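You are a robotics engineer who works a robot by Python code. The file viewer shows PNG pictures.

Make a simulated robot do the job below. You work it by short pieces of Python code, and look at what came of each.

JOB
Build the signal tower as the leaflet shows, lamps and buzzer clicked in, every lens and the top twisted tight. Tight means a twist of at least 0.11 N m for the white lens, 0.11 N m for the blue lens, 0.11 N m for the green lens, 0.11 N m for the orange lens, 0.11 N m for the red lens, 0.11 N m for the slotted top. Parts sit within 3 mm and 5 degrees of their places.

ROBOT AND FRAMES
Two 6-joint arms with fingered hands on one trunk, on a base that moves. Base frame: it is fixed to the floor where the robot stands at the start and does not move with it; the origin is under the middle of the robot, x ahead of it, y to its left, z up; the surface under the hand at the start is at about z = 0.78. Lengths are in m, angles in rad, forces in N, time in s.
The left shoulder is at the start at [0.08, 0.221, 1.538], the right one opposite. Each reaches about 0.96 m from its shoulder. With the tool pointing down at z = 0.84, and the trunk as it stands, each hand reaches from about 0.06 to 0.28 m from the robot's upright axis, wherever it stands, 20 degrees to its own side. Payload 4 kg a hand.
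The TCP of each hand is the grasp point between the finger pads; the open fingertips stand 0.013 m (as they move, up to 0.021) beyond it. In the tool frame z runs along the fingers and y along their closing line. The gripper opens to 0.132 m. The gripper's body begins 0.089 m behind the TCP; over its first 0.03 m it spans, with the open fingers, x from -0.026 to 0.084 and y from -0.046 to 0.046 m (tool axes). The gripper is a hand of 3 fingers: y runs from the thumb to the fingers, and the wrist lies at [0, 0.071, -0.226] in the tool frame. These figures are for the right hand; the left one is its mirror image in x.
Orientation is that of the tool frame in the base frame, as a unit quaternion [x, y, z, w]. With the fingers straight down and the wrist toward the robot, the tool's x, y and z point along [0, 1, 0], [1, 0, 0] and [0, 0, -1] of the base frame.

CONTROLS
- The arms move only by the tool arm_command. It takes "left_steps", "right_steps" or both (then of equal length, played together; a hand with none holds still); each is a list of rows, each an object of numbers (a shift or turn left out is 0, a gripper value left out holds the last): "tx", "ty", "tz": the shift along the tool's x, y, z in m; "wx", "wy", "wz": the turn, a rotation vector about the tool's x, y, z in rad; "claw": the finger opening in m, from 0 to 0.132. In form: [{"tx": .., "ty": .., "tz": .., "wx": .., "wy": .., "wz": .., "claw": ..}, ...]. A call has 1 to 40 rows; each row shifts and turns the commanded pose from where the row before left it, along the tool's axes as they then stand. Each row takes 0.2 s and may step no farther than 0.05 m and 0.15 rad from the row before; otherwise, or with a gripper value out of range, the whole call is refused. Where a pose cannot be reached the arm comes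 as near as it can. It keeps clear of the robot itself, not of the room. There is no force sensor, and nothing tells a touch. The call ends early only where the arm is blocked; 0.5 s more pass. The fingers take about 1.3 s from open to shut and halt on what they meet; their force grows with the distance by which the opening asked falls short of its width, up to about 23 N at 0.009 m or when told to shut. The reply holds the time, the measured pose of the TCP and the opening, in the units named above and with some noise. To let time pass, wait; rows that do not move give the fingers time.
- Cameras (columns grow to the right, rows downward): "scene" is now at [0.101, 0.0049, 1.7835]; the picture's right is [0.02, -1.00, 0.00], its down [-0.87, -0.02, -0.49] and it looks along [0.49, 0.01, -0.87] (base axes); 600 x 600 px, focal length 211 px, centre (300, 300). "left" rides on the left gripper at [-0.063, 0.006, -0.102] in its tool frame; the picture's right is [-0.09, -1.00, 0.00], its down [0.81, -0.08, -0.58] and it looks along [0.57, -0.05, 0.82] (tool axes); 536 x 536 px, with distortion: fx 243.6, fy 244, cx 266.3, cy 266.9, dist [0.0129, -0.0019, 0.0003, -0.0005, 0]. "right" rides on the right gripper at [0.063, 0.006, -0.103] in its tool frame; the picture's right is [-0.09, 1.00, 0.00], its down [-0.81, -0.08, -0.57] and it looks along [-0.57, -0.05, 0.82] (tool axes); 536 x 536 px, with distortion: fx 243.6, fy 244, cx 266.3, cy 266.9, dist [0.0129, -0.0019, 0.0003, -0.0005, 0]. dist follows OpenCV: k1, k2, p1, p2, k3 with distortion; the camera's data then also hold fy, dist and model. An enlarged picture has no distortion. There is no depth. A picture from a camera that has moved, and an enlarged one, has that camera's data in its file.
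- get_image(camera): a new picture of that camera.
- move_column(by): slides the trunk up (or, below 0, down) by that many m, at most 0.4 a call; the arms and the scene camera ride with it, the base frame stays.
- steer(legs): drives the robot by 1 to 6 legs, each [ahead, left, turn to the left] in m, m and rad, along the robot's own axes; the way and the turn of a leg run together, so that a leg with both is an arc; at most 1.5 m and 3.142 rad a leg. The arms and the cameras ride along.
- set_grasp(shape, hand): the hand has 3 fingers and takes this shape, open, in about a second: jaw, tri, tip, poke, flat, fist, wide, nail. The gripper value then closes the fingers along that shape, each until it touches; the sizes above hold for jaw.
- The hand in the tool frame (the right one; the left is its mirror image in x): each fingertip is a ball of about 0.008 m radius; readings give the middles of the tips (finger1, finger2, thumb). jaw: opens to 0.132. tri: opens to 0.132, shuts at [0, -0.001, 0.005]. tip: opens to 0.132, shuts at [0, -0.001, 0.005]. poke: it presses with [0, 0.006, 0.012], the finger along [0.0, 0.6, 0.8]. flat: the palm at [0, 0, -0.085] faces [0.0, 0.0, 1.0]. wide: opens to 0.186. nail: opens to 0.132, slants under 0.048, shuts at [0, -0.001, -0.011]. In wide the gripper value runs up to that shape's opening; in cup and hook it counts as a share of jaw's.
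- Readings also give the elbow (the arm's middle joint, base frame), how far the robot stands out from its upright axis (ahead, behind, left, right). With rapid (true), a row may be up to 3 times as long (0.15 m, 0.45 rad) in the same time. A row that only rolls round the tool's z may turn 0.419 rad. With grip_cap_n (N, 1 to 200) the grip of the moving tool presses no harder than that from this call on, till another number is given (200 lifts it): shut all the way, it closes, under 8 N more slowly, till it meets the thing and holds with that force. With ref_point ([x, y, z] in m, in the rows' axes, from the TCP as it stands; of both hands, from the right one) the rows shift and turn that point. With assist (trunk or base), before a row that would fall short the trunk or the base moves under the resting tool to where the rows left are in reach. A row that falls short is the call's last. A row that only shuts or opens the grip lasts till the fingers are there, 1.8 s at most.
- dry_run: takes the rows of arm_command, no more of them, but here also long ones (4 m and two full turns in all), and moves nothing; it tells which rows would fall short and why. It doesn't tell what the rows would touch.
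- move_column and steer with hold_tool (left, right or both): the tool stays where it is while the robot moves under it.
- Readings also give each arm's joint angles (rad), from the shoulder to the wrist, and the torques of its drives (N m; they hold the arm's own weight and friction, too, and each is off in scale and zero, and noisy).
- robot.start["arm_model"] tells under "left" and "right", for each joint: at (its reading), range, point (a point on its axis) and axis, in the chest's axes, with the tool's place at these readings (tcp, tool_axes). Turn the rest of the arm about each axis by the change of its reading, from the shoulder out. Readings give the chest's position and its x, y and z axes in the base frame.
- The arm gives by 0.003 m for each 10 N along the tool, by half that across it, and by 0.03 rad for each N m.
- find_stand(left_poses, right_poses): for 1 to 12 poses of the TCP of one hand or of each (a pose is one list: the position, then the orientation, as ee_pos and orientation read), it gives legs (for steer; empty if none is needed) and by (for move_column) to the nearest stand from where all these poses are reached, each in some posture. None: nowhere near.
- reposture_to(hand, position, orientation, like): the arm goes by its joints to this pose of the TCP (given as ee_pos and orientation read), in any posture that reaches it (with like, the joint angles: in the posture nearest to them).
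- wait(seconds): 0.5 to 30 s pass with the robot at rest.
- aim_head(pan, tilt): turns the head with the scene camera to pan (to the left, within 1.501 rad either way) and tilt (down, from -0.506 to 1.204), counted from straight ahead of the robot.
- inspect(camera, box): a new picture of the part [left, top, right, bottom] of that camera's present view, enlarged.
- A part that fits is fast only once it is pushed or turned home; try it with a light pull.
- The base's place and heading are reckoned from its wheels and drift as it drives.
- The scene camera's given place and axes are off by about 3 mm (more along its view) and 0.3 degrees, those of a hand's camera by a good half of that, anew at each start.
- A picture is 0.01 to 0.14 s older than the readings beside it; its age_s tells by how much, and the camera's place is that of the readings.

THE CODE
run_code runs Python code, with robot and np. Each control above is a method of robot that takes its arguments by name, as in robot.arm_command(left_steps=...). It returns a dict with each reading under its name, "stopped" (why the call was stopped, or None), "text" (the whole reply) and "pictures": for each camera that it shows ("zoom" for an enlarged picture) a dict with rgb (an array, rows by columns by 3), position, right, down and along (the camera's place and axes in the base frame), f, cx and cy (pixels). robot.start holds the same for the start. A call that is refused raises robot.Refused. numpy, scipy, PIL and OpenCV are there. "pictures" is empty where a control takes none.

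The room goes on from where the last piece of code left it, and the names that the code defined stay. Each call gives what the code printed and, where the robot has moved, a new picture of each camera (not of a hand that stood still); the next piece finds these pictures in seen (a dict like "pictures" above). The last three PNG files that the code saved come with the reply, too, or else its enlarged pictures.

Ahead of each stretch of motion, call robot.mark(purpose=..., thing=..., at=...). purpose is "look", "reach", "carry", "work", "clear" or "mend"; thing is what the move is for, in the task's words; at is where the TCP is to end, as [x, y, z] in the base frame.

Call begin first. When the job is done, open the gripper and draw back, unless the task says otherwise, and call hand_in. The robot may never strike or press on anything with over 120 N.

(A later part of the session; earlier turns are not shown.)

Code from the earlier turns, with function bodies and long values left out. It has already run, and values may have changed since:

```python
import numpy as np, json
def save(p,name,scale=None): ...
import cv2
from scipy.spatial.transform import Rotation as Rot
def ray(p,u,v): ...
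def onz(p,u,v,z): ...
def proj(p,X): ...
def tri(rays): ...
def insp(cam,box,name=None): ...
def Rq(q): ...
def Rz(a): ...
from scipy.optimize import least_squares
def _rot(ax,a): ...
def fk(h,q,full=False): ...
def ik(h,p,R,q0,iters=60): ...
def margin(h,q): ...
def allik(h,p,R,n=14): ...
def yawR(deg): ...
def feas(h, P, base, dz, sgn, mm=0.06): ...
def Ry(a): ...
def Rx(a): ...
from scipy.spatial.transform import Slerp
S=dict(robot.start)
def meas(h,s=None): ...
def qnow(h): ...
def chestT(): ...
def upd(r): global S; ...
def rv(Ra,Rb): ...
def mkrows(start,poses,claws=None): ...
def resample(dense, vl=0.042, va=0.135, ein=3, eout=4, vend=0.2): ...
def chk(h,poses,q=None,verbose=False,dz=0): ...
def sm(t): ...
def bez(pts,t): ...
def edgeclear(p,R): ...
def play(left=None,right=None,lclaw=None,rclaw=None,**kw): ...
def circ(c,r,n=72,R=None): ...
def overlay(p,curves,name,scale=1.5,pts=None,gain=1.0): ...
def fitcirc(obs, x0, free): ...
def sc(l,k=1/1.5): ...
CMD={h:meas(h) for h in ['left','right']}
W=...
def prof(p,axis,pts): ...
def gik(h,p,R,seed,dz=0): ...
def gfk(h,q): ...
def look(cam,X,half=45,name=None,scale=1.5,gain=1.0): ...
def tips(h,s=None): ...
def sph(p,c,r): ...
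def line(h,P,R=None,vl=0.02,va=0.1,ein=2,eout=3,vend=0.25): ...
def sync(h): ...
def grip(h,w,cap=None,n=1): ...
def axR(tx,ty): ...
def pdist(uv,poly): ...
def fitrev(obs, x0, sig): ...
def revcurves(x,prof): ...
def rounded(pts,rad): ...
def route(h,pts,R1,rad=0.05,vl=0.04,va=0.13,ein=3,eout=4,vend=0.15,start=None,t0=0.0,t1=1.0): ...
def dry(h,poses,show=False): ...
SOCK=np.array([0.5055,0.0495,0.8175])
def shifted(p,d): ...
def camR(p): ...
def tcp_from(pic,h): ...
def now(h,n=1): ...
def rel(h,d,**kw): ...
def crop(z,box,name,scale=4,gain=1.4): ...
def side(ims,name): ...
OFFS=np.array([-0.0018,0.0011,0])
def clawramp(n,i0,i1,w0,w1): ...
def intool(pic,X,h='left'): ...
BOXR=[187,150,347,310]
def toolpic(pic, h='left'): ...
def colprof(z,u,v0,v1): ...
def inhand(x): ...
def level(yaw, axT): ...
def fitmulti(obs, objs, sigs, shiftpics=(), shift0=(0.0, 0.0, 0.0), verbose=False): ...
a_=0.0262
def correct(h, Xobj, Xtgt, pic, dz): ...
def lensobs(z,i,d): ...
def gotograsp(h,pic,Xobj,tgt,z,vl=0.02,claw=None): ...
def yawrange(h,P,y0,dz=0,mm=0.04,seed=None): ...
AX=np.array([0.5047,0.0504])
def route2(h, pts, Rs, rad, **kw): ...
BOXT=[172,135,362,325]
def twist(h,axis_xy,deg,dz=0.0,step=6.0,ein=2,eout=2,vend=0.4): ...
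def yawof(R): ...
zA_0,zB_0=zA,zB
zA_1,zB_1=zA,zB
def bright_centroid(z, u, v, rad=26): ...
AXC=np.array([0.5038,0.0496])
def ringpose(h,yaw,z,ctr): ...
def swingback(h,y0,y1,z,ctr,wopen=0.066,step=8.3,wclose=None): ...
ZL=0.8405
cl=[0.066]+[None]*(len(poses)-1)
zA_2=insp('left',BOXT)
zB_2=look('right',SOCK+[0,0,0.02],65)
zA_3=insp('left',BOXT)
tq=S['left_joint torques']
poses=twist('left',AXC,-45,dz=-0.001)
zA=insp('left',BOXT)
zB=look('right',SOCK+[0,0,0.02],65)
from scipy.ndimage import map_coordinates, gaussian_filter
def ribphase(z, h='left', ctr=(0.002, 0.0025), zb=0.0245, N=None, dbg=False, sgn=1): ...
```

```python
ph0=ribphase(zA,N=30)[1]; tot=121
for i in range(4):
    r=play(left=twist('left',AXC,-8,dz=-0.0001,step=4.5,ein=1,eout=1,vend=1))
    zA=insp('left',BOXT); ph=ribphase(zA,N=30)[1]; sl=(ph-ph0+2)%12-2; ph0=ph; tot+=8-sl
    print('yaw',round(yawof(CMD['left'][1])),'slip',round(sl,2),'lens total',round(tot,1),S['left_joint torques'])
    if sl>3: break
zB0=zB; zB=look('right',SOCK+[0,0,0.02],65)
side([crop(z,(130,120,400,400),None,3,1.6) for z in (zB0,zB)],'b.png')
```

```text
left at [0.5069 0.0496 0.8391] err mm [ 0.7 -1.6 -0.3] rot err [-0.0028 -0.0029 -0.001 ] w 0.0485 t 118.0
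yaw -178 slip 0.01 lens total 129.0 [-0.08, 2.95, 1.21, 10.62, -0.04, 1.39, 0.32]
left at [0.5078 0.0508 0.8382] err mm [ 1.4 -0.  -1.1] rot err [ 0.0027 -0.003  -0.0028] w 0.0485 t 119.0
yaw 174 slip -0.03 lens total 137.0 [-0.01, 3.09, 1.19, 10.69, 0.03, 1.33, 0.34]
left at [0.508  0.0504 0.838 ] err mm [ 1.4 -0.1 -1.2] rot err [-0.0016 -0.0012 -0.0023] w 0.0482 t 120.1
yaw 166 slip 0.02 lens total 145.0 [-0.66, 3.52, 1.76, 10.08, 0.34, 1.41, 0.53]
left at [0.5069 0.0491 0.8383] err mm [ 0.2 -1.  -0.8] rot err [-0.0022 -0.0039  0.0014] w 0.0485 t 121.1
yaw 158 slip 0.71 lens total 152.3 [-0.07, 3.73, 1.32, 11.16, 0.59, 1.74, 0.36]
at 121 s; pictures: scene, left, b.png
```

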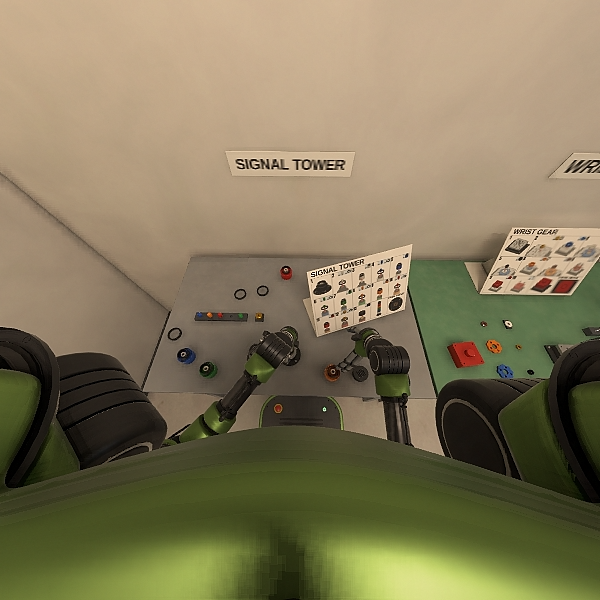

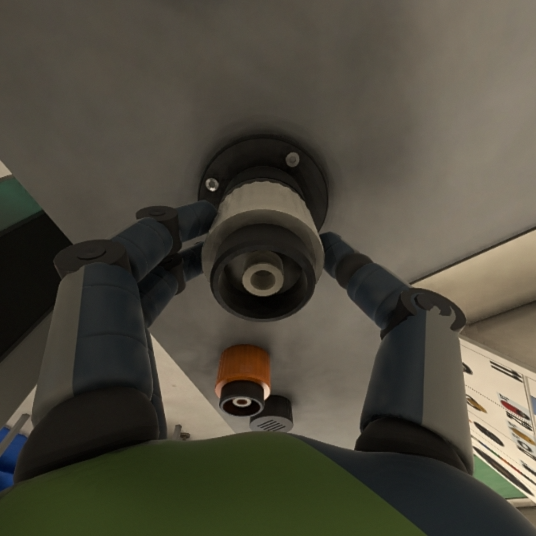

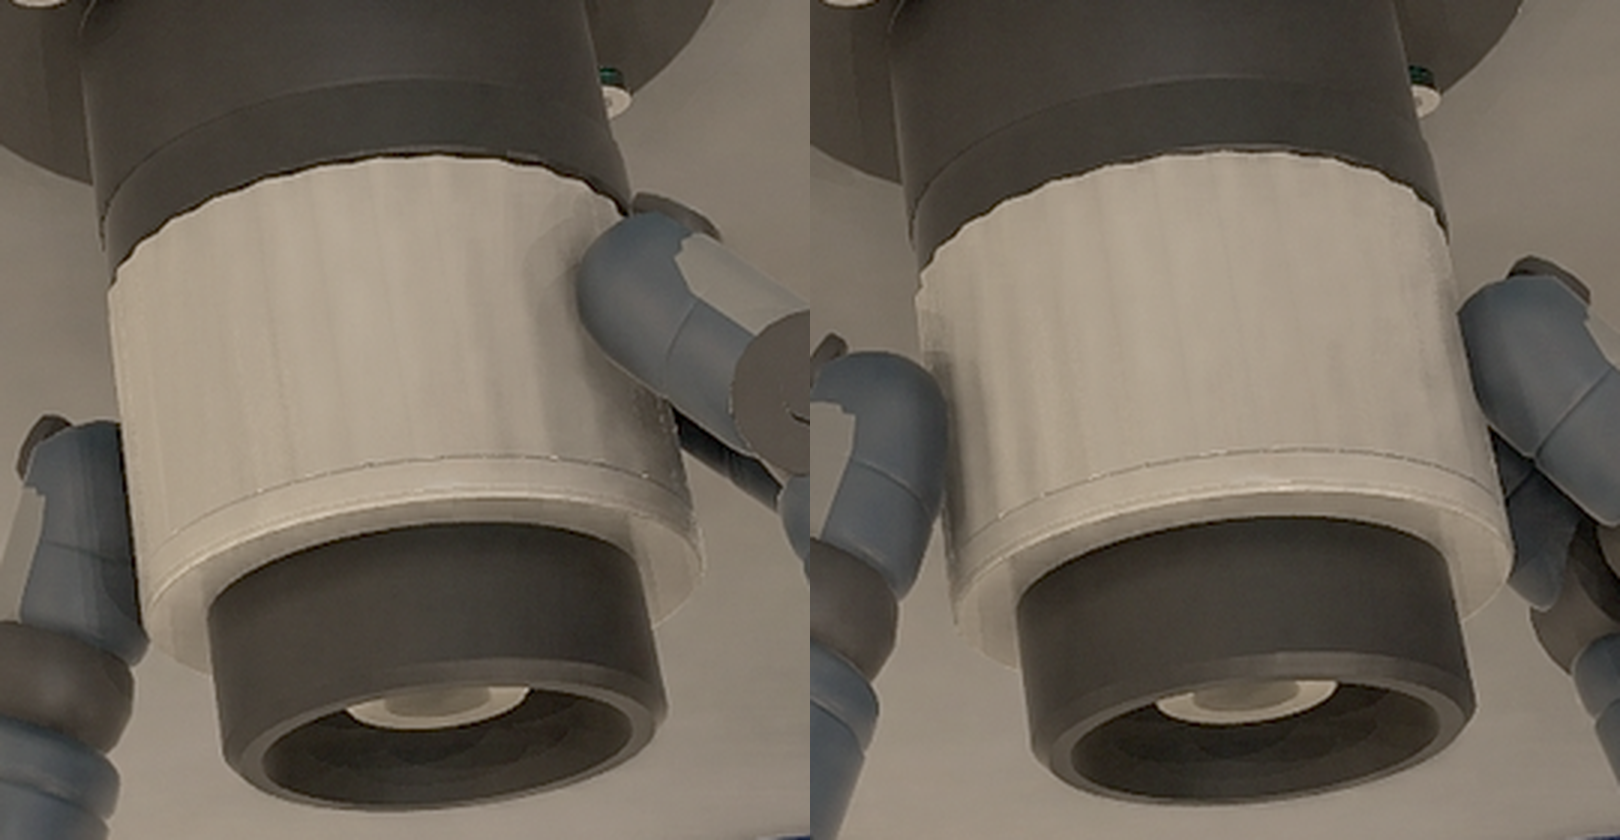

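```python
ZL=0.8388
poses=swingback('left',-202,-168,ZL,(0.0015,0.0025))
r=play(left=poses,lclaw=[0.064])
zA_open=insp('left',BOXT); pho=ribphase(zA_open,N=30)[1]; print('phase open',pho,'expected',(ph0-34+6)%12-6)
r=grip('left',0.0,cap=10)
zA=insp('left',BOXT); ph0=ribphase(zA,N=30)[1]; print(ph0,S['left_joint torques'])
for i in range(5):
    r=play(left=twist('left',AXC,-6,dz=-0.0001,step=3.5,ein=1,eout=1,vend=1))
    zA=insp('left',BOXT); ph=ribphase(zA,N=30)[1]; sl=(ph-ph0+2)%12-2; ph0=ph; tot+=6-sl
    print('yaw',round(yawof(CMD['left'][1])),'slip',round(sl,2),'lens total',round(tot,1),S['left_joint torques'],S['left_fingertips'])
    if sl>4.5: break
zB0=zB; zB=look('right',SOCK+[0,0,0.02],65)
side([crop(z,(130,120,400,400),None,3,1.6) for z in (zB0,zB)],'b.png')
```

```text
left at [0.5065 0.0489 0.8382] err mm [ 0.6 -2.7 -0.6] rot err [-0.0078 -0.0065 -0.0012] w 0.0636 t 124.2
phase open 3.24 expected 2.75
left grip w 0.0487 tips [[-0.0128, 0.0314, 0.0054], [0.0118, 0.032, 0.0046], [0.0005, -0.0331, 0.0046]] at [0.5066 0.0488 0.8374] err [ 0.7 -2.8 -1.4] t 125.5
3.29 [0.65, 2.38, 1.17, 8.99, -0.31, 0.48, 0.0]
left at [0.5066 0.0489 0.8374] err mm [ 0.5 -2.5 -1.3] rot err [-0.007  -0.0018  0.0085] w 0.0491 t 126.4
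yaw -174 slip 1.93 lens total 156.4 [0.75, 1.31, 1.84, 9.22, -0.46, 0.41, -0.6] [[-0.0128, 0.0314, 0.0054], [0.0118, 0.032, 0.0046], [0.0005, -0.0331, 0.0046]]
left at [0.507  0.0489 0.8372] err mm [ 0.7 -2.2 -1.4] rot err [-0.0071 -0.0042  0.0113] w 0.0492 t 127.3
yaw 180 slip 4.08 lens total 158.3 [0.51, 2.85, 1.47, 8.2, -0.31, 0.89, -0.34] [[-0.0119, 0.0326, 0.005], [0.0116, 0.0324, 0.0049], [0.0001, -0.0327, 0.0034]]
left at [0.5071 0.0476 0.837 ] err mm [ 0.7 -3.2 -1.5] rot err [-0.0083  0.0033  0.0057] w 0.0485 t 128.9
yaw 174 slip 6.78 lens total 157.5 [1.95, 2.17, 1.78, 8.44, -0.91, 0.8, -0.6] [[-0.0119, 0.0326, 0.005], [0.0116, 0.0314, 0.0047], [-0.0005, -0.031, 0.0029]]
at 129 s; pictures: scene, left, b.png
```

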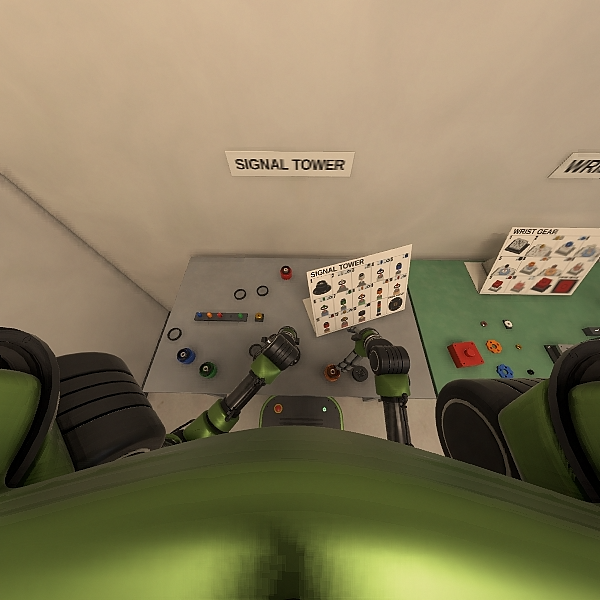

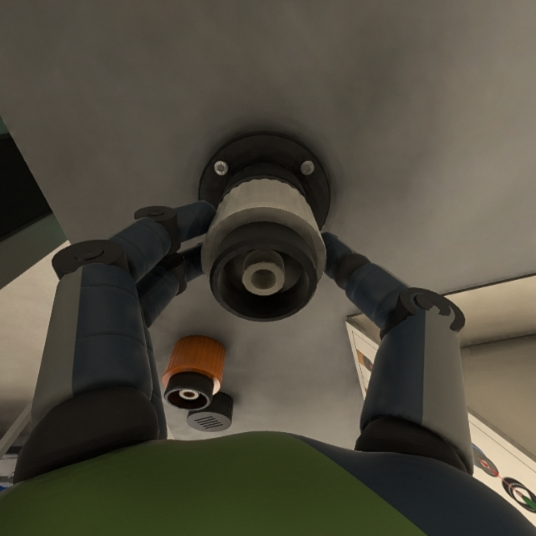

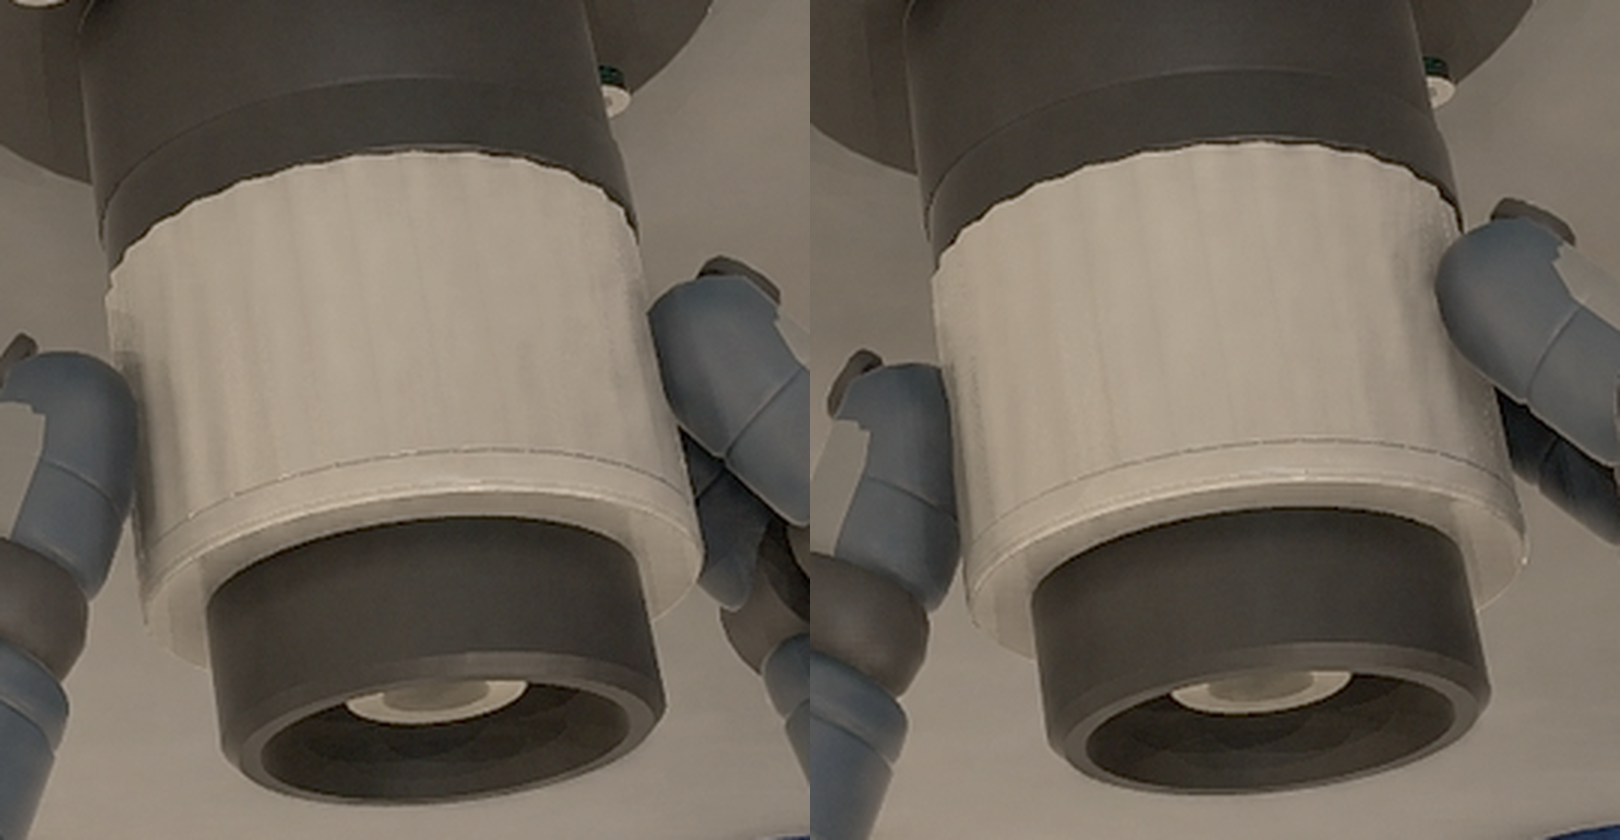

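```python
R2C=np.array([-0.0010,0.0014,0.0008])   # reading frame -> command frame
def lampmask(z,col):
    a=np.asarray(z['rgb']).astype(float); r_,g_,b_=a[...,0],a[...,1],a[...,2]; s=a.sum(2)+1
    if col=='b': return (b_/s>0.47)
    if col=='g': return (g_/s>0.48)
    if col=='r': return (r_/s>0.62)&(g_/s<0.22)
    if col=='o': return (r_/s>0.52)&(g_/s>0.25)&(b_/s<0.16)
LPROF=[(0,0.0052),(-0.0045,0.008),(-0.022,0.008)]
def hull(z,x,prof):
    pts=np.vstack([proj(z,c) for c in revcurves(np.array(x,float),prof)]).astype(np.float32)
    h=cv2.convexHull(pts)[:,0].astype(float); return np.vstack([h,h[:1]])
def fitblob(z,m,x0,prof,free=(0,1),sig=(0.005,0.005)):
    x0=np.array(x0,float); u,v=proj(z,x0[:3]+[0,0,-0.008])[0]
    cs,_=cv2.findContours(cv2.morphologyEx(m.astype(np.uint8),cv2.MORPH_OPEN,np.ones((3,3))),cv2.RETR_EXTERNAL,cv2.CHAIN_APPROX_NONE)
    c=max(cs,key=lambda c:cv2.pointPolygonTest(c,(float(u),float(v)),True) if cv2.contourArea(c)>200 else -1e9)[:,0].astype(float)+0.5
    c=c[::max(1,len(c)//70)]
    def res(d):
        x=x0.copy(); x[list(free)]+=d*np.array(sig); return np.r_[pdist(c,hull(z,x,prof)),d]
    s=least_squares(res,np.zeros(len(free)),loss='soft_l1',diff_step=1e-2,x_scale=0.1)
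    from scipy.optimize import minimize
    s=minimize(lambda d:np.sum(np.sqrt(1+res(d)**2)),s.x,method='Nelder-Mead',options=dict(xatol=2e-3,fatol=1e-2,initial_simplex=np.vstack([s.x,s.x+0.2*np.eye(len(free))])))
    x=x0.copy(); x[list(free)]+=s.x*np.array(sig); return x,round(float(np.median(np.abs(res(s.x)))),2)
LAMPR={c:np.array([0.666+0.0012*(y-0.3124)/0.135*0.3,y]) for c,y in dict(b=0.4476,o=0.4025,r=0.3574,g=0.2673).items()}
robot.mark(purpose='clear',thing='white lens',at=(CMD['left'][0]+[0,0,0.06]).tolist())
r=grip('left',0.066)
Rg=yawR(-139); Pg=np.r_[LAMPR['b']+R2C[:2],0.8135]-Rg@[0.0005,0.0046,0]
robot.mark(purpose='reach',thing='blue lamp',at=Pg.tolist())
p0=CMD['left'][0]
poses=route('left',[np.r_[p0[:2],0.915],np.r_[Pg[:2],0.885],Pg],Rg,rad=[0.025,0.04],eout=5,vend=0.12)
chk('left',poses)
if dry('left',poses):
    r=play(left=poses,lclaw=clawramp(len(poses),6,9,0.066,0.036))
    BOXP=[202,178,322,298]
    zA=insp('left',BOXP)
    xl,e=fitblob(zA,lampmask(zA,'b'),np.r_[LAMPR['b'],tcp_from(zA,'left')[0][2]-0.001,0,0],LPROF); print(xl,e,'in tool',intool(zA,xl[:3]))
    overlay(zA,revcurves(xl,LPROF),'a.png',scale=1,gain=1.3)
    zB=look('right',SOCK+[0,0,0.03],55,'b.png',scale=1,gain=1.5)
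```

```text
left grip w 0.0654 tips [[-0.0117, 0.0409, 0.0048], [0.0118, 0.0403, 0.0045], [0.0005, -0.0419, 0.0038]] at [0.5081 0.0498 0.8361] err [ 1.7 -1.  -2.4] t 130.1
chk left: n=18 margin 0.041 err 0.0000 maxdq 0.15 elbow z 1.013 qend [ 0.49  0.06  1.67 -0.17 -1.06 -2.88]
left at [0.6713 0.4509 0.8115] err mm [ 2.8 -1.5 -2. ] rot err [-0.0017 -0.0036 -0.0032] w 0.0362 t 134.6
[0.667  0.4482 0.8115 0.     0.    ] 8.4 in tool [0.0009 0.0054 0.001 ]
at 135 s; pictures: scene, left, a.png, b.png
```

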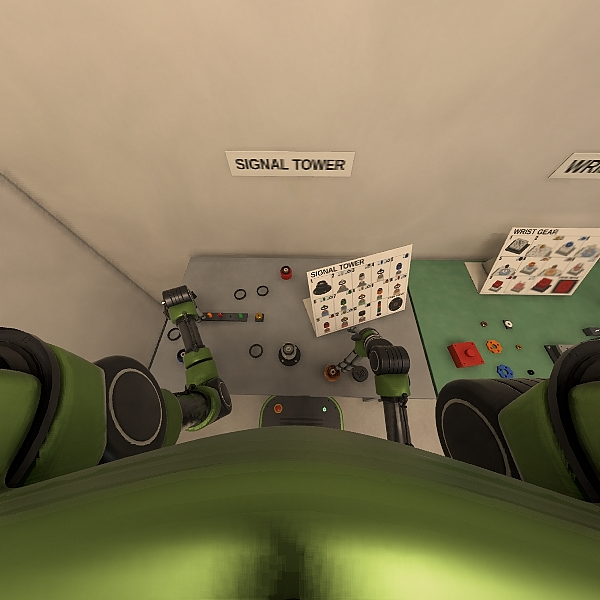

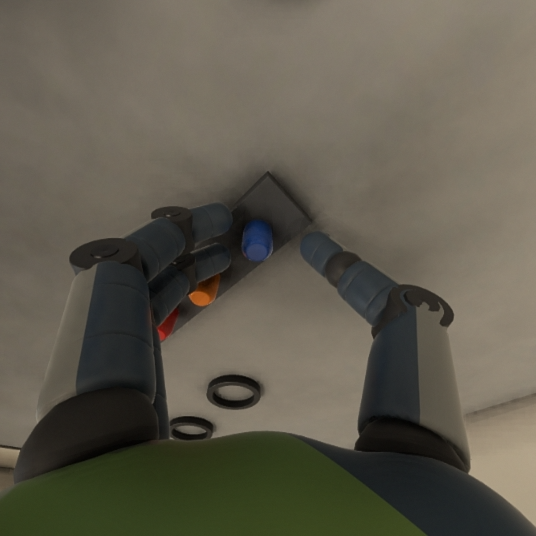

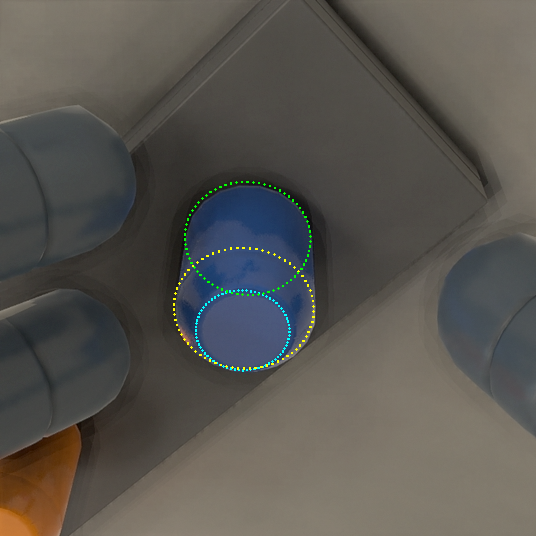

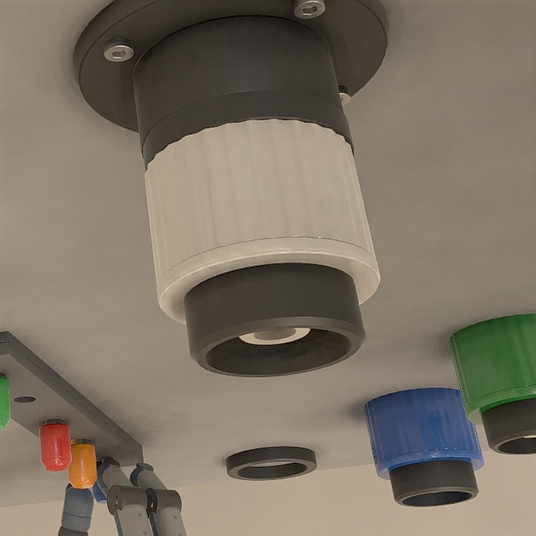

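```python
p0,R0=CMD['left']; P=p0+R0@[0.0002,0.0007,-0.0007]
r=play(left=[(P,R0)]*6,lclaw=[0.0],grip_cap_n=12); print(S['left_fingertips'])
zA1=insp('left',BOXP)
ZSK=[0.8155+0.044*i for i in range(6)]
Rins=yawR(-152); tipT=np.array([0.0006,0.0046,0.0312])
Pa=np.r_[AXC,ZSK[1]+0.019]-Rins@tipT
robot.mark(purpose='carry',thing='blue lamp',at=(Pa-[0,0,0.028]).tolist())
p0=CMD['left'][0]
up=line('left',p0+[0,0,0.014],vl=0.008,ein=3,eout=1,vend=1)
poses=up+route('left',[np.r_[p0[:2],0.92],np.r_[Pa[:2],0.922],Pa],Rins,rad=[0.07,0.03],start=up[-1],ein=2)
chk('left',poses)
if S['left_width']>0.004 and dry('left',poses):
    r=play(left=poses)
    BOXI=[205,165,325,285]
    zA=insp('left',BOXI); overlay(zA,[],'a.png',gain=1.3)
    zB=look('right',np.r_[AXC,ZSK[1]+0.02],45,'b.png',gain=1.5)
    save(zA1,'c.png')
```

```text
left at [0.6701 0.4496 0.8123] err mm [ 2.  -2.2 -1.9] rot err [-0.0017 -0.0036 -0.0032] w 0.0083 t 136.4
[[-0.0126, 0.0132, 0.0049], [0.0119, 0.0111, 0.0052], [0.0002, -0.0092, 0.0032]]
chk left: n=19 margin 0.091 err 0.0001 maxdq 0.15 elbow z 1.013 qend [-0.81 -0.23  2.27 -0.68 -1.76 -2.07]
left at [0.5093 0.049  0.9084] err mm [ 1.7 -3.3 -1.3] rot err [-0.0003 -0.0045 -0.0001] w 0.0075 t 141.1
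at 141 s; pictures: scene, left, a.png, b.png, c.png
```

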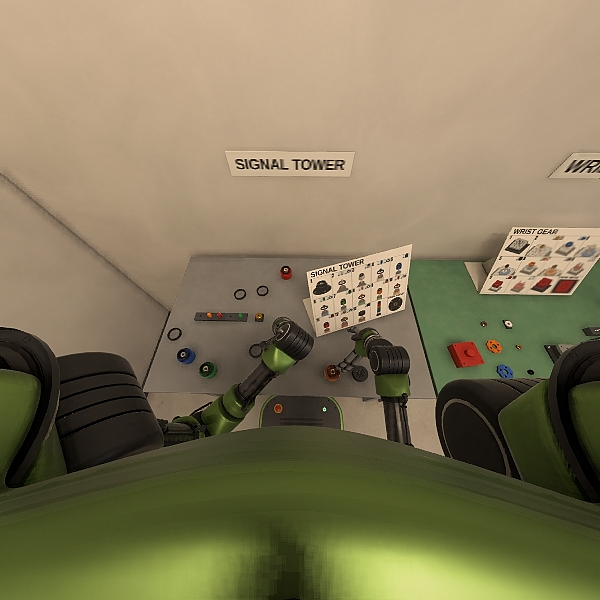

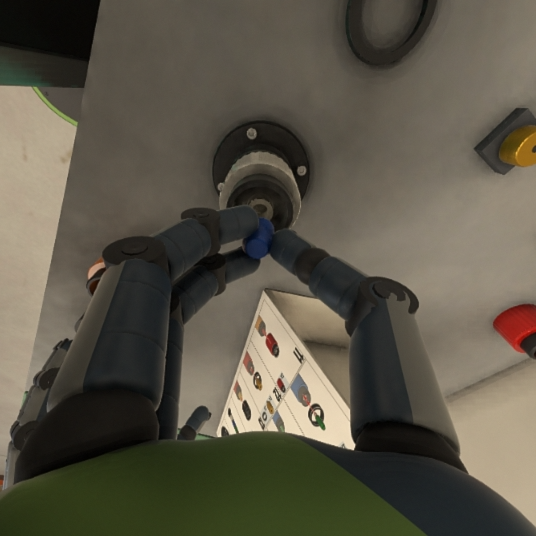

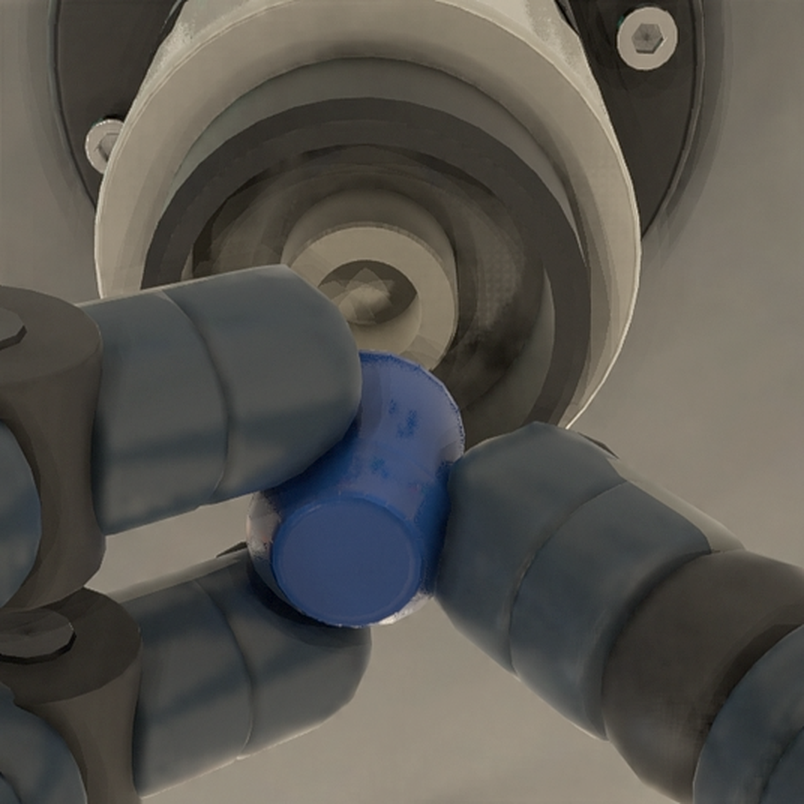

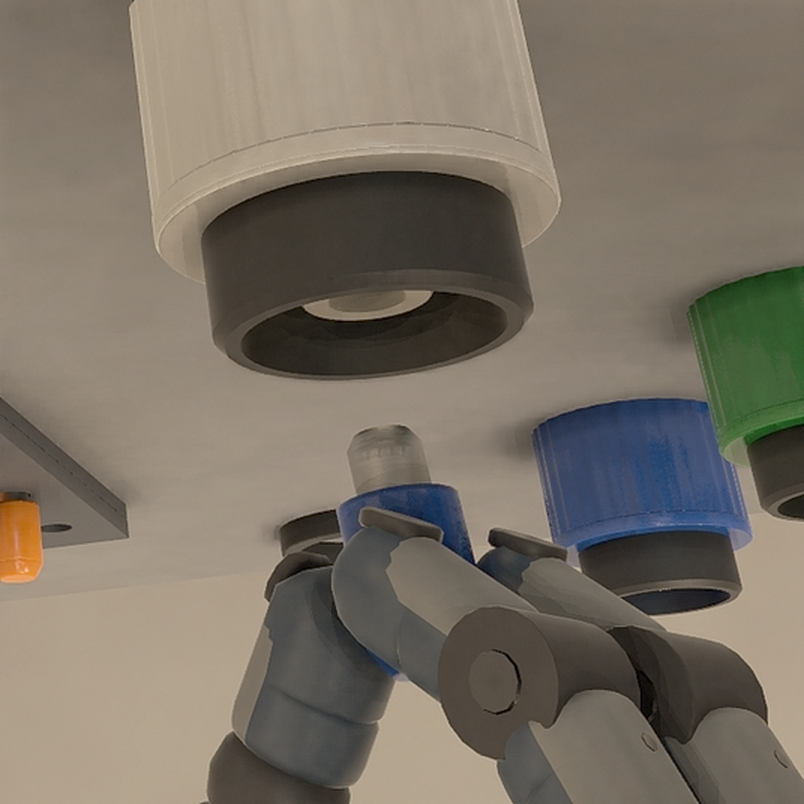

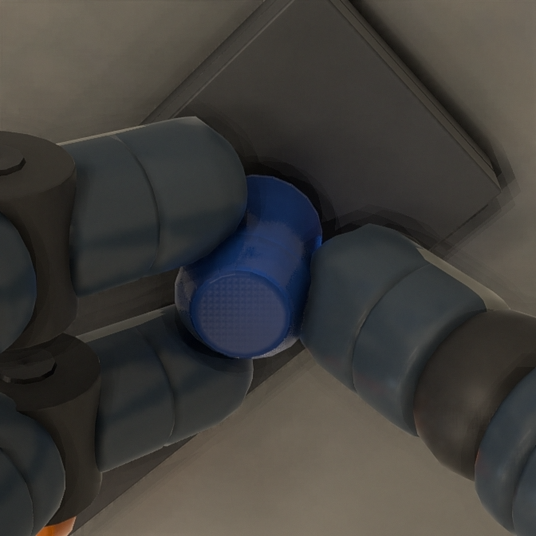

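```python
def lampobs(z,i,d):
    key=dict(top=(0,0.0052),cyl=(-0.0045,0.008),bot=(-0.022,0.008),stem=(-0.0285,0.005),tip=(-0.0305,0))
    return [(z,i)+key[n]+(sc(v),) for n,v in d.items()]
obs=lensobs(zA,0,dict(hole=[(368,260),(421,305),(322,285)],sock=[(368,225),(456,310),(295,262)],rimin=[(368,143),(554,310),(200,240)],neckb=[(375,57)],sh=[(95,260),(641,250)]))
obs+=lensobs(zB,0,dict(rimin=[(242,347),(508,322),(370,294),(375,375)],rimout=[(213,340),(533,312)],neckb=[(375,172)],sh=[(157,248),(562,203)]))
obs+=lampobs(zA,1,dict(top=[(276,565),(420,562),(348,501),(348,623)],cyl=[(246,535),(252,500)],bot=[(365,351),(410,361),(445,388),(465,435)]))
obs+=lampobs(zB,1,dict(bot=[(338,510),(458,495),(400,484)],stem=[(347,455),(426,446)],tip=[(385,433)]))
X,sh=fitmulti(obs,[np.r_[AX,ZSK[1],0,0],np.r_[AX,ZSK[1]+0.05,0,0]],[[.01,.01,.01,.003,.003],[.01,.01,.01,.1,.1]],[zB],verbose=True)
tip=X[1][:3]-0.0305*axR(*X[1][3:])[:,2]; print(X,'tip - socket',(tip-X[0][:3])*1000)
def lampdown(h,X,pic,gap=0.002):
    dz=X[0][2]+gap+0.0305-X[1][2]
    P1,R1=correct(h,X[1],X[0],pic,dz); print('move',(P1-CMD[h][0])*1000)
    p0,R0=CMD[h]; sl=Slerp([0,1],Rot.from_matrix([R0,R1]))
    dn=[(np.r_[p0[:2]+(P1-p0)[:2]*min(1,1.6*t),p0[2]+(P1[2]-p0[2])*t],sl(min(1,1.6*t)).as_matrix()) for t in np.linspace(0,1,21)]
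    return play(**{h:resample(dn,0.007,0.05,2,3,0.2)})
r=lampdown('left',X,zA)
zA=insp('left',BOXI); overlay(zA,[],'a.png',scale=1,gain=1.5)
zB=look('right',np.r_[AXC,ZSK[1]+0.005],45); crop(zB,(130,170,410,400),'b.png',3,1.5)
```

```text
(0, 0, 0.0053) [ 0.8 -0.  -0.3]
(0, 0, 0.009) [-1.  -2.3 -2.3]
(0, 0.005, 0.018) [ 0.9 -0.4 -1.2]
(0, -0.009, 0.0217) [1.9]
(0, -0.0098, 0.028) [ 0.6 -0.7]
(0, 0.005, 0.018) [-0.3 -0.6 -2.2  1.6]
(0, 0.0038, 0.0217) [ 0.2 -1.1]
(0, -0.009, 0.0217) [2.9]
(0, -0.0098, 0.028) [-0.5 -0.3]
(1, 0, 0.0052) [ 0.8  1.  -0.5 -1.5]
(1, -0.0045, 0.008) [ 0.8 -0. ]
(1, -0.022, 0.008) [-0.8 -0.5  0.2  1.5]
(1, -0.022, 0.008) [ 0.   0.4 -0.1]
(1, -0.0285, 0.005) [1.6 1.1]
(1, -0.0305, 0) [-1.   1.3]
rms 1.17 shift [-0.0012 -0.0032 -0.0033]
[[ 0.5053  0.0486  0.8604  0.0005 -0.0001]
 [ 0.5043  0.049   0.9094 -0.0668  0.0099]] tip - socket [ 1.0499  0.136  18.5788]
move [  1.0286  -0.443  -16.8275]
left at [0.5089 0.0512 0.8914] err mm [ 0.3 -0.6 -1.5] rot err [-0.0056 -0.0015  0.0018] w 0.0075 t 142.6
at 143 s; pictures: scene, left, a.png, b.png
```

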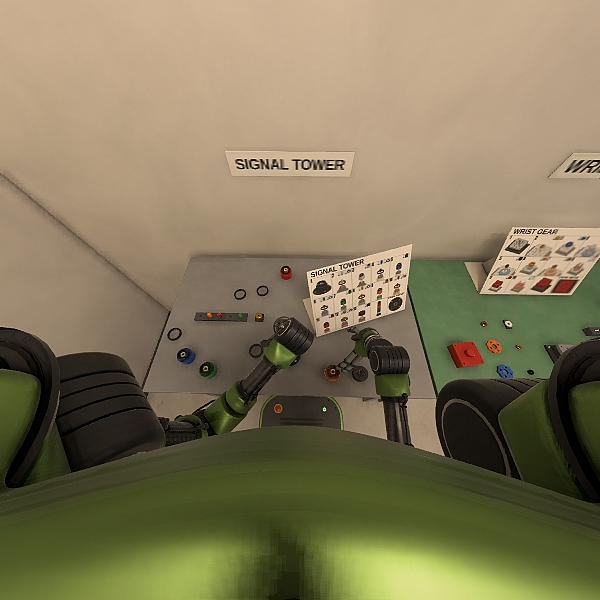

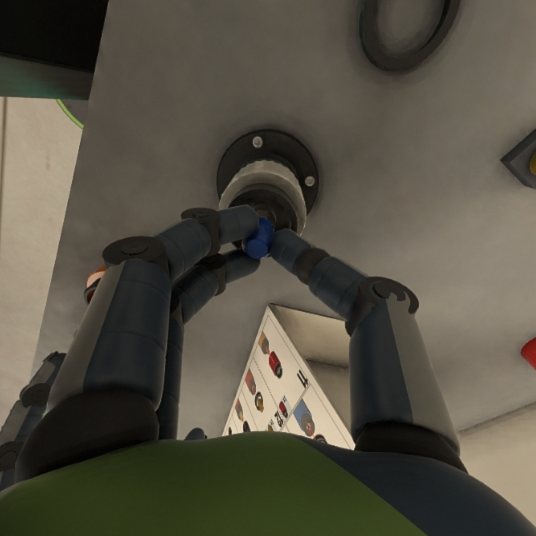

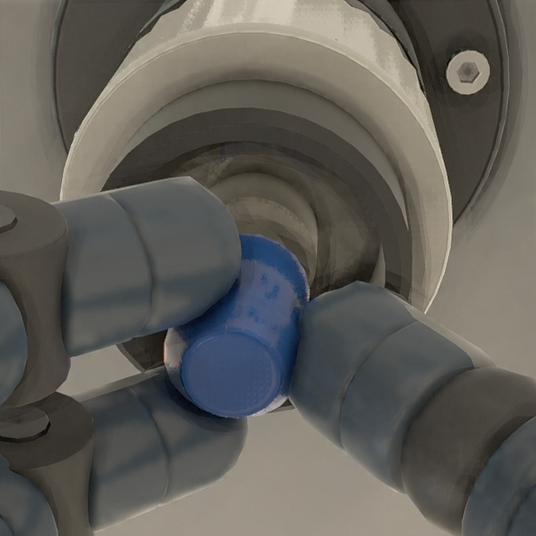

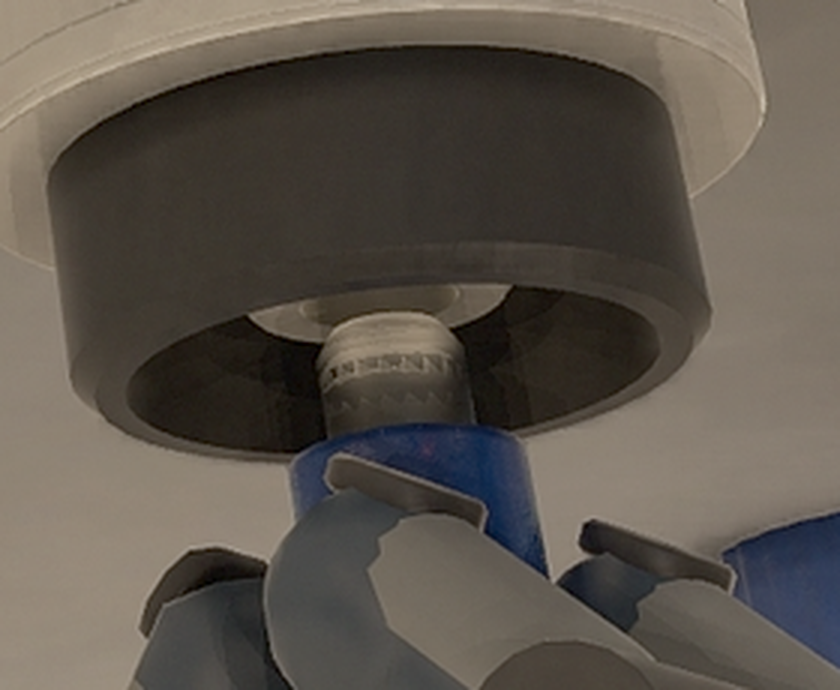

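```python
def pressclick(h,obsh,zs,depth=15.5,back=6.5,thing='lamp'):
    robot.mark(purpose='work',thing=thing,at=(CMD[h][0]+[0,0,-depth/1000]).tolist())
    p0,R0=CMD[h]
    ds=[1.2,3,5.5,8,10,12,13.5,14.7,15.5,15.5]; ds=[d*depth/15.5 for d in ds]
    play(**{h:[(p0-[0,0,d/1000],R0) for d in ds]}); print('press',S[h+'_joint torques'],S[h+'_fingertips'])
    z1=look(obsh,np.r_[AXC,zs+0.008],45); a1=insp(h,BOXI)
    rel(h,[0,0,back],vl=0.003); print('pull',S[h+'_joint torques'])
    z2=look(obsh,np.r_[AXC,zs+0.008],45); a2=insp(h,BOXI)
    side([crop(z,(130,150,410,420),None,3,1.6) for z in (z1,z2)],'b.png')
    side([crop(z,(100,100,436,440),None,2,1.6) for z in (a1,a2)],'a.png')
pressclick('left','right',ZSK[1],thing='blue lamp')
```

```text
left at [0.5093 0.05   0.8819] err mm [ 0.7 -1.8  4.5] rot err [-0.006  -0.006   0.0018] w 0.0081 t 144.6
press [-0.22, 1.09, 1.18, 4.2, 0.37, 0.28, 0.12] [[-0.0115, 0.0115, 0.0033], [0.0121, 0.0093, 0.004], [0.0007, -0.0096, 0.003]]
left at [0.5101 0.0508 0.8823] err mm [ 1.5 -1.  -1.6] rot err [-0.0039 -0.0026  0.0017] w 0.0059 t 146.2
pull [0.42, 5.25, 1.03, 9.69, -0.39, 0.52, -0.08]
at 146 s; pictures: scene, left, b.png, a.png
```

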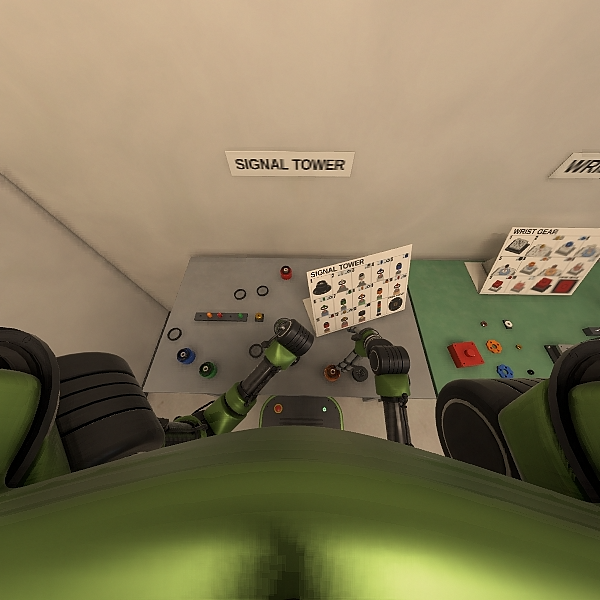

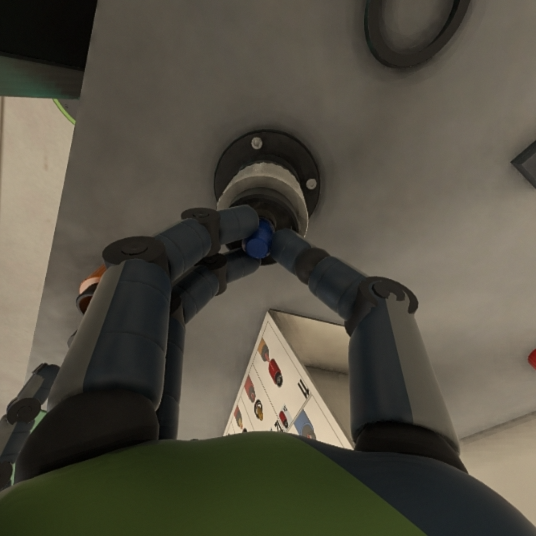

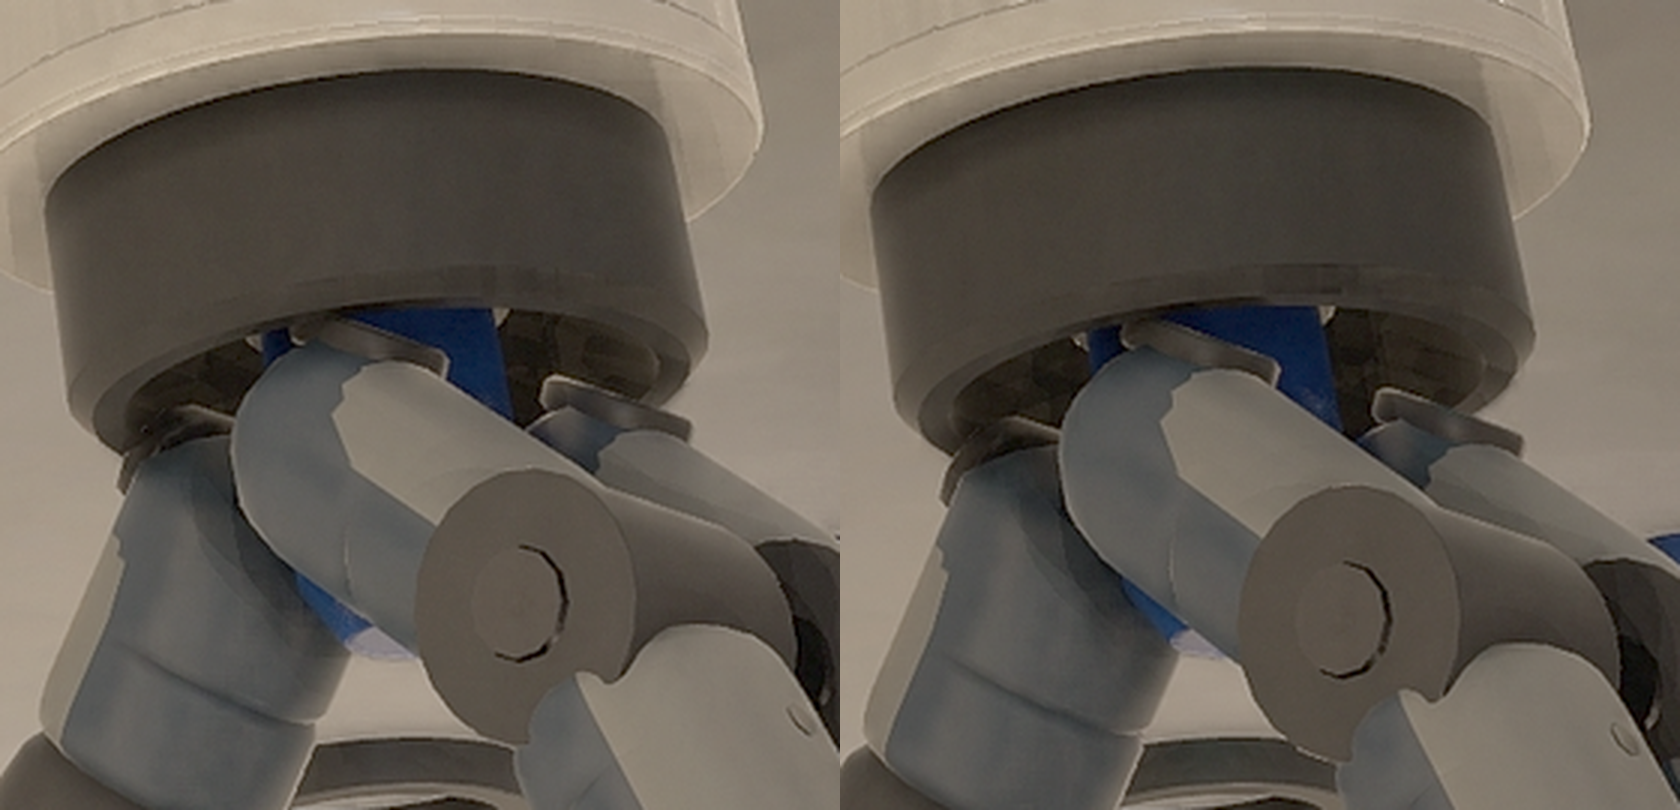

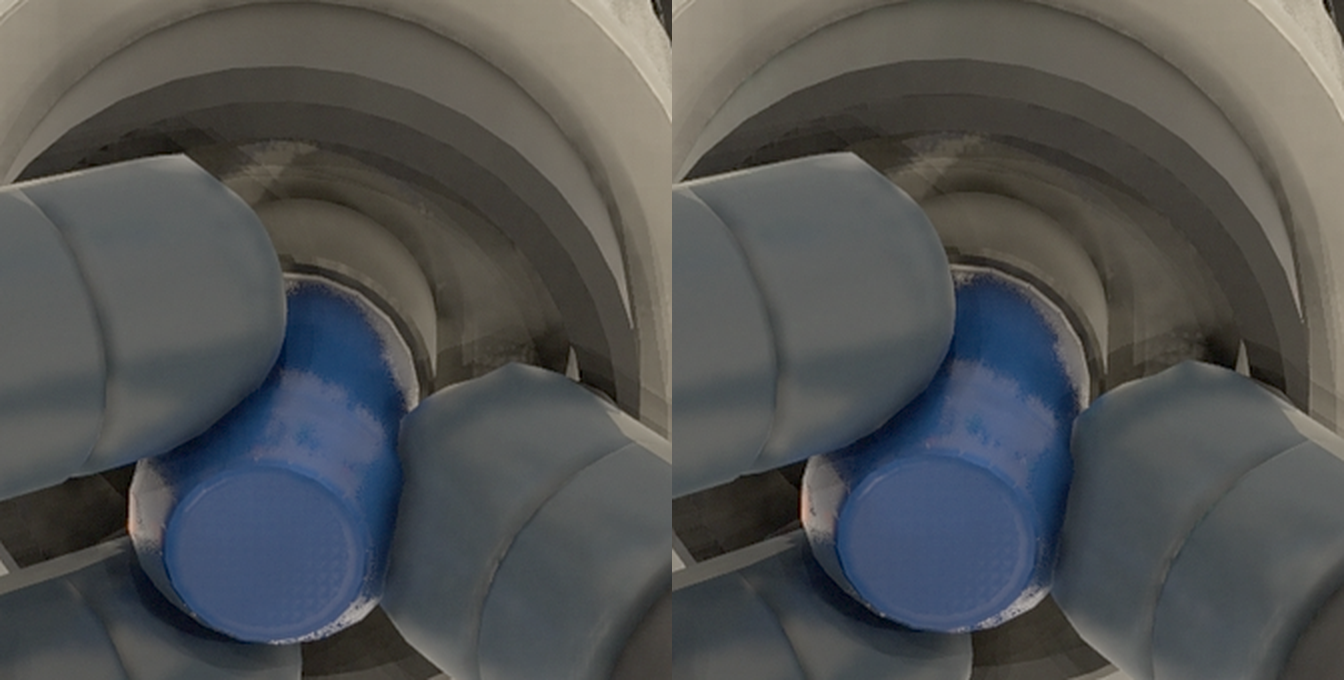

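```python
def clearup(h,w,dz,thing,yaw=None,dwell=2):
    p0,R0=CMD[h]; robot.mark(purpose='clear',thing=thing,at=(p0+[0,0,dz]).tolist())
    poses=[(p0,R0)]*dwell+line(h,p0+[0,0,dz],None if yaw is None else yawR(yaw),vl=0.02,ein=3,eout=2,vend=0.4)
    return play(**{h:poses,h[0]+'claw':[w]},grip_cap_n=200)
def toring(h,C,yaw,zhover=0.7935,zvia=0.86,off=None):
    Rg=yawR(yaw)@Rx(-0.015); Pa=np.r_[C[:2]+(R2C[:2] if off is None else off),zhover]-(Rg@[0.0004 if h=='left' else -0.0004,0.001,0])*[1,1,0]
    robot.mark(purpose='reach',thing='ring',at=[float(Pa[0]),float(Pa[1]),0.78])
    poses=route(h,[np.r_[Pa[:2],zvia],Pa],Rg,rad=0.05,eout=5,vend=0.12); chk(h,poses)
    if dry(h,poses):
        play(**{h:poses,h[0]+'claw':clawramp(len(poses),0,4,0.132,0.052)}); print(S[h+'_fingertips'])
        z=insp(h,BOXR); return z
r=clearup('left',0.028,0.035,'blue lamp',yaw=-150)
r=upd(robot.set_grasp(shape='nail',hand='left'))
zB=look('right',np.r_[AXC,ZSK[1]+0.008],45); overlay(zB,[],'b.png',scale=1,gain=1.5)
CE=W['rE']+OFFS
zA=toring('left',CE,-150,zvia=0.89)
overlay(zA,[circ(np.r_[CE[:2],0.7833],0.028),circ(np.r_[CE[:2],0.7833],0.022)],'a.png',gain=1.3)
```

```text
left at [0.5096 0.0493 0.9182] err mm [ 1.  -2.5 -0.7] rot err [-0.0037 -0.0025 -0.    ] w 0.029 t 148.9
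chk left: n=14 margin 0.228 err 0.0000 maxdq 0.14 elbow z 1.013 qend [-0.12  0.31  1.3  -0.44 -1.08 -2.39]
left at [0.8085 0.1902 0.7933] err mm [ 2.7 -1.9 -0.2] rot err [ 0.0001 -0.0018 -0.0028] w 0.0517 t 153.2
[[-0.0114, 0.0342, -0.0083], [0.012, 0.0343, -0.0082], [-0.0005, -0.035, -0.0104]]
at 153 s; pictures: scene, left, b.png, a.png
```

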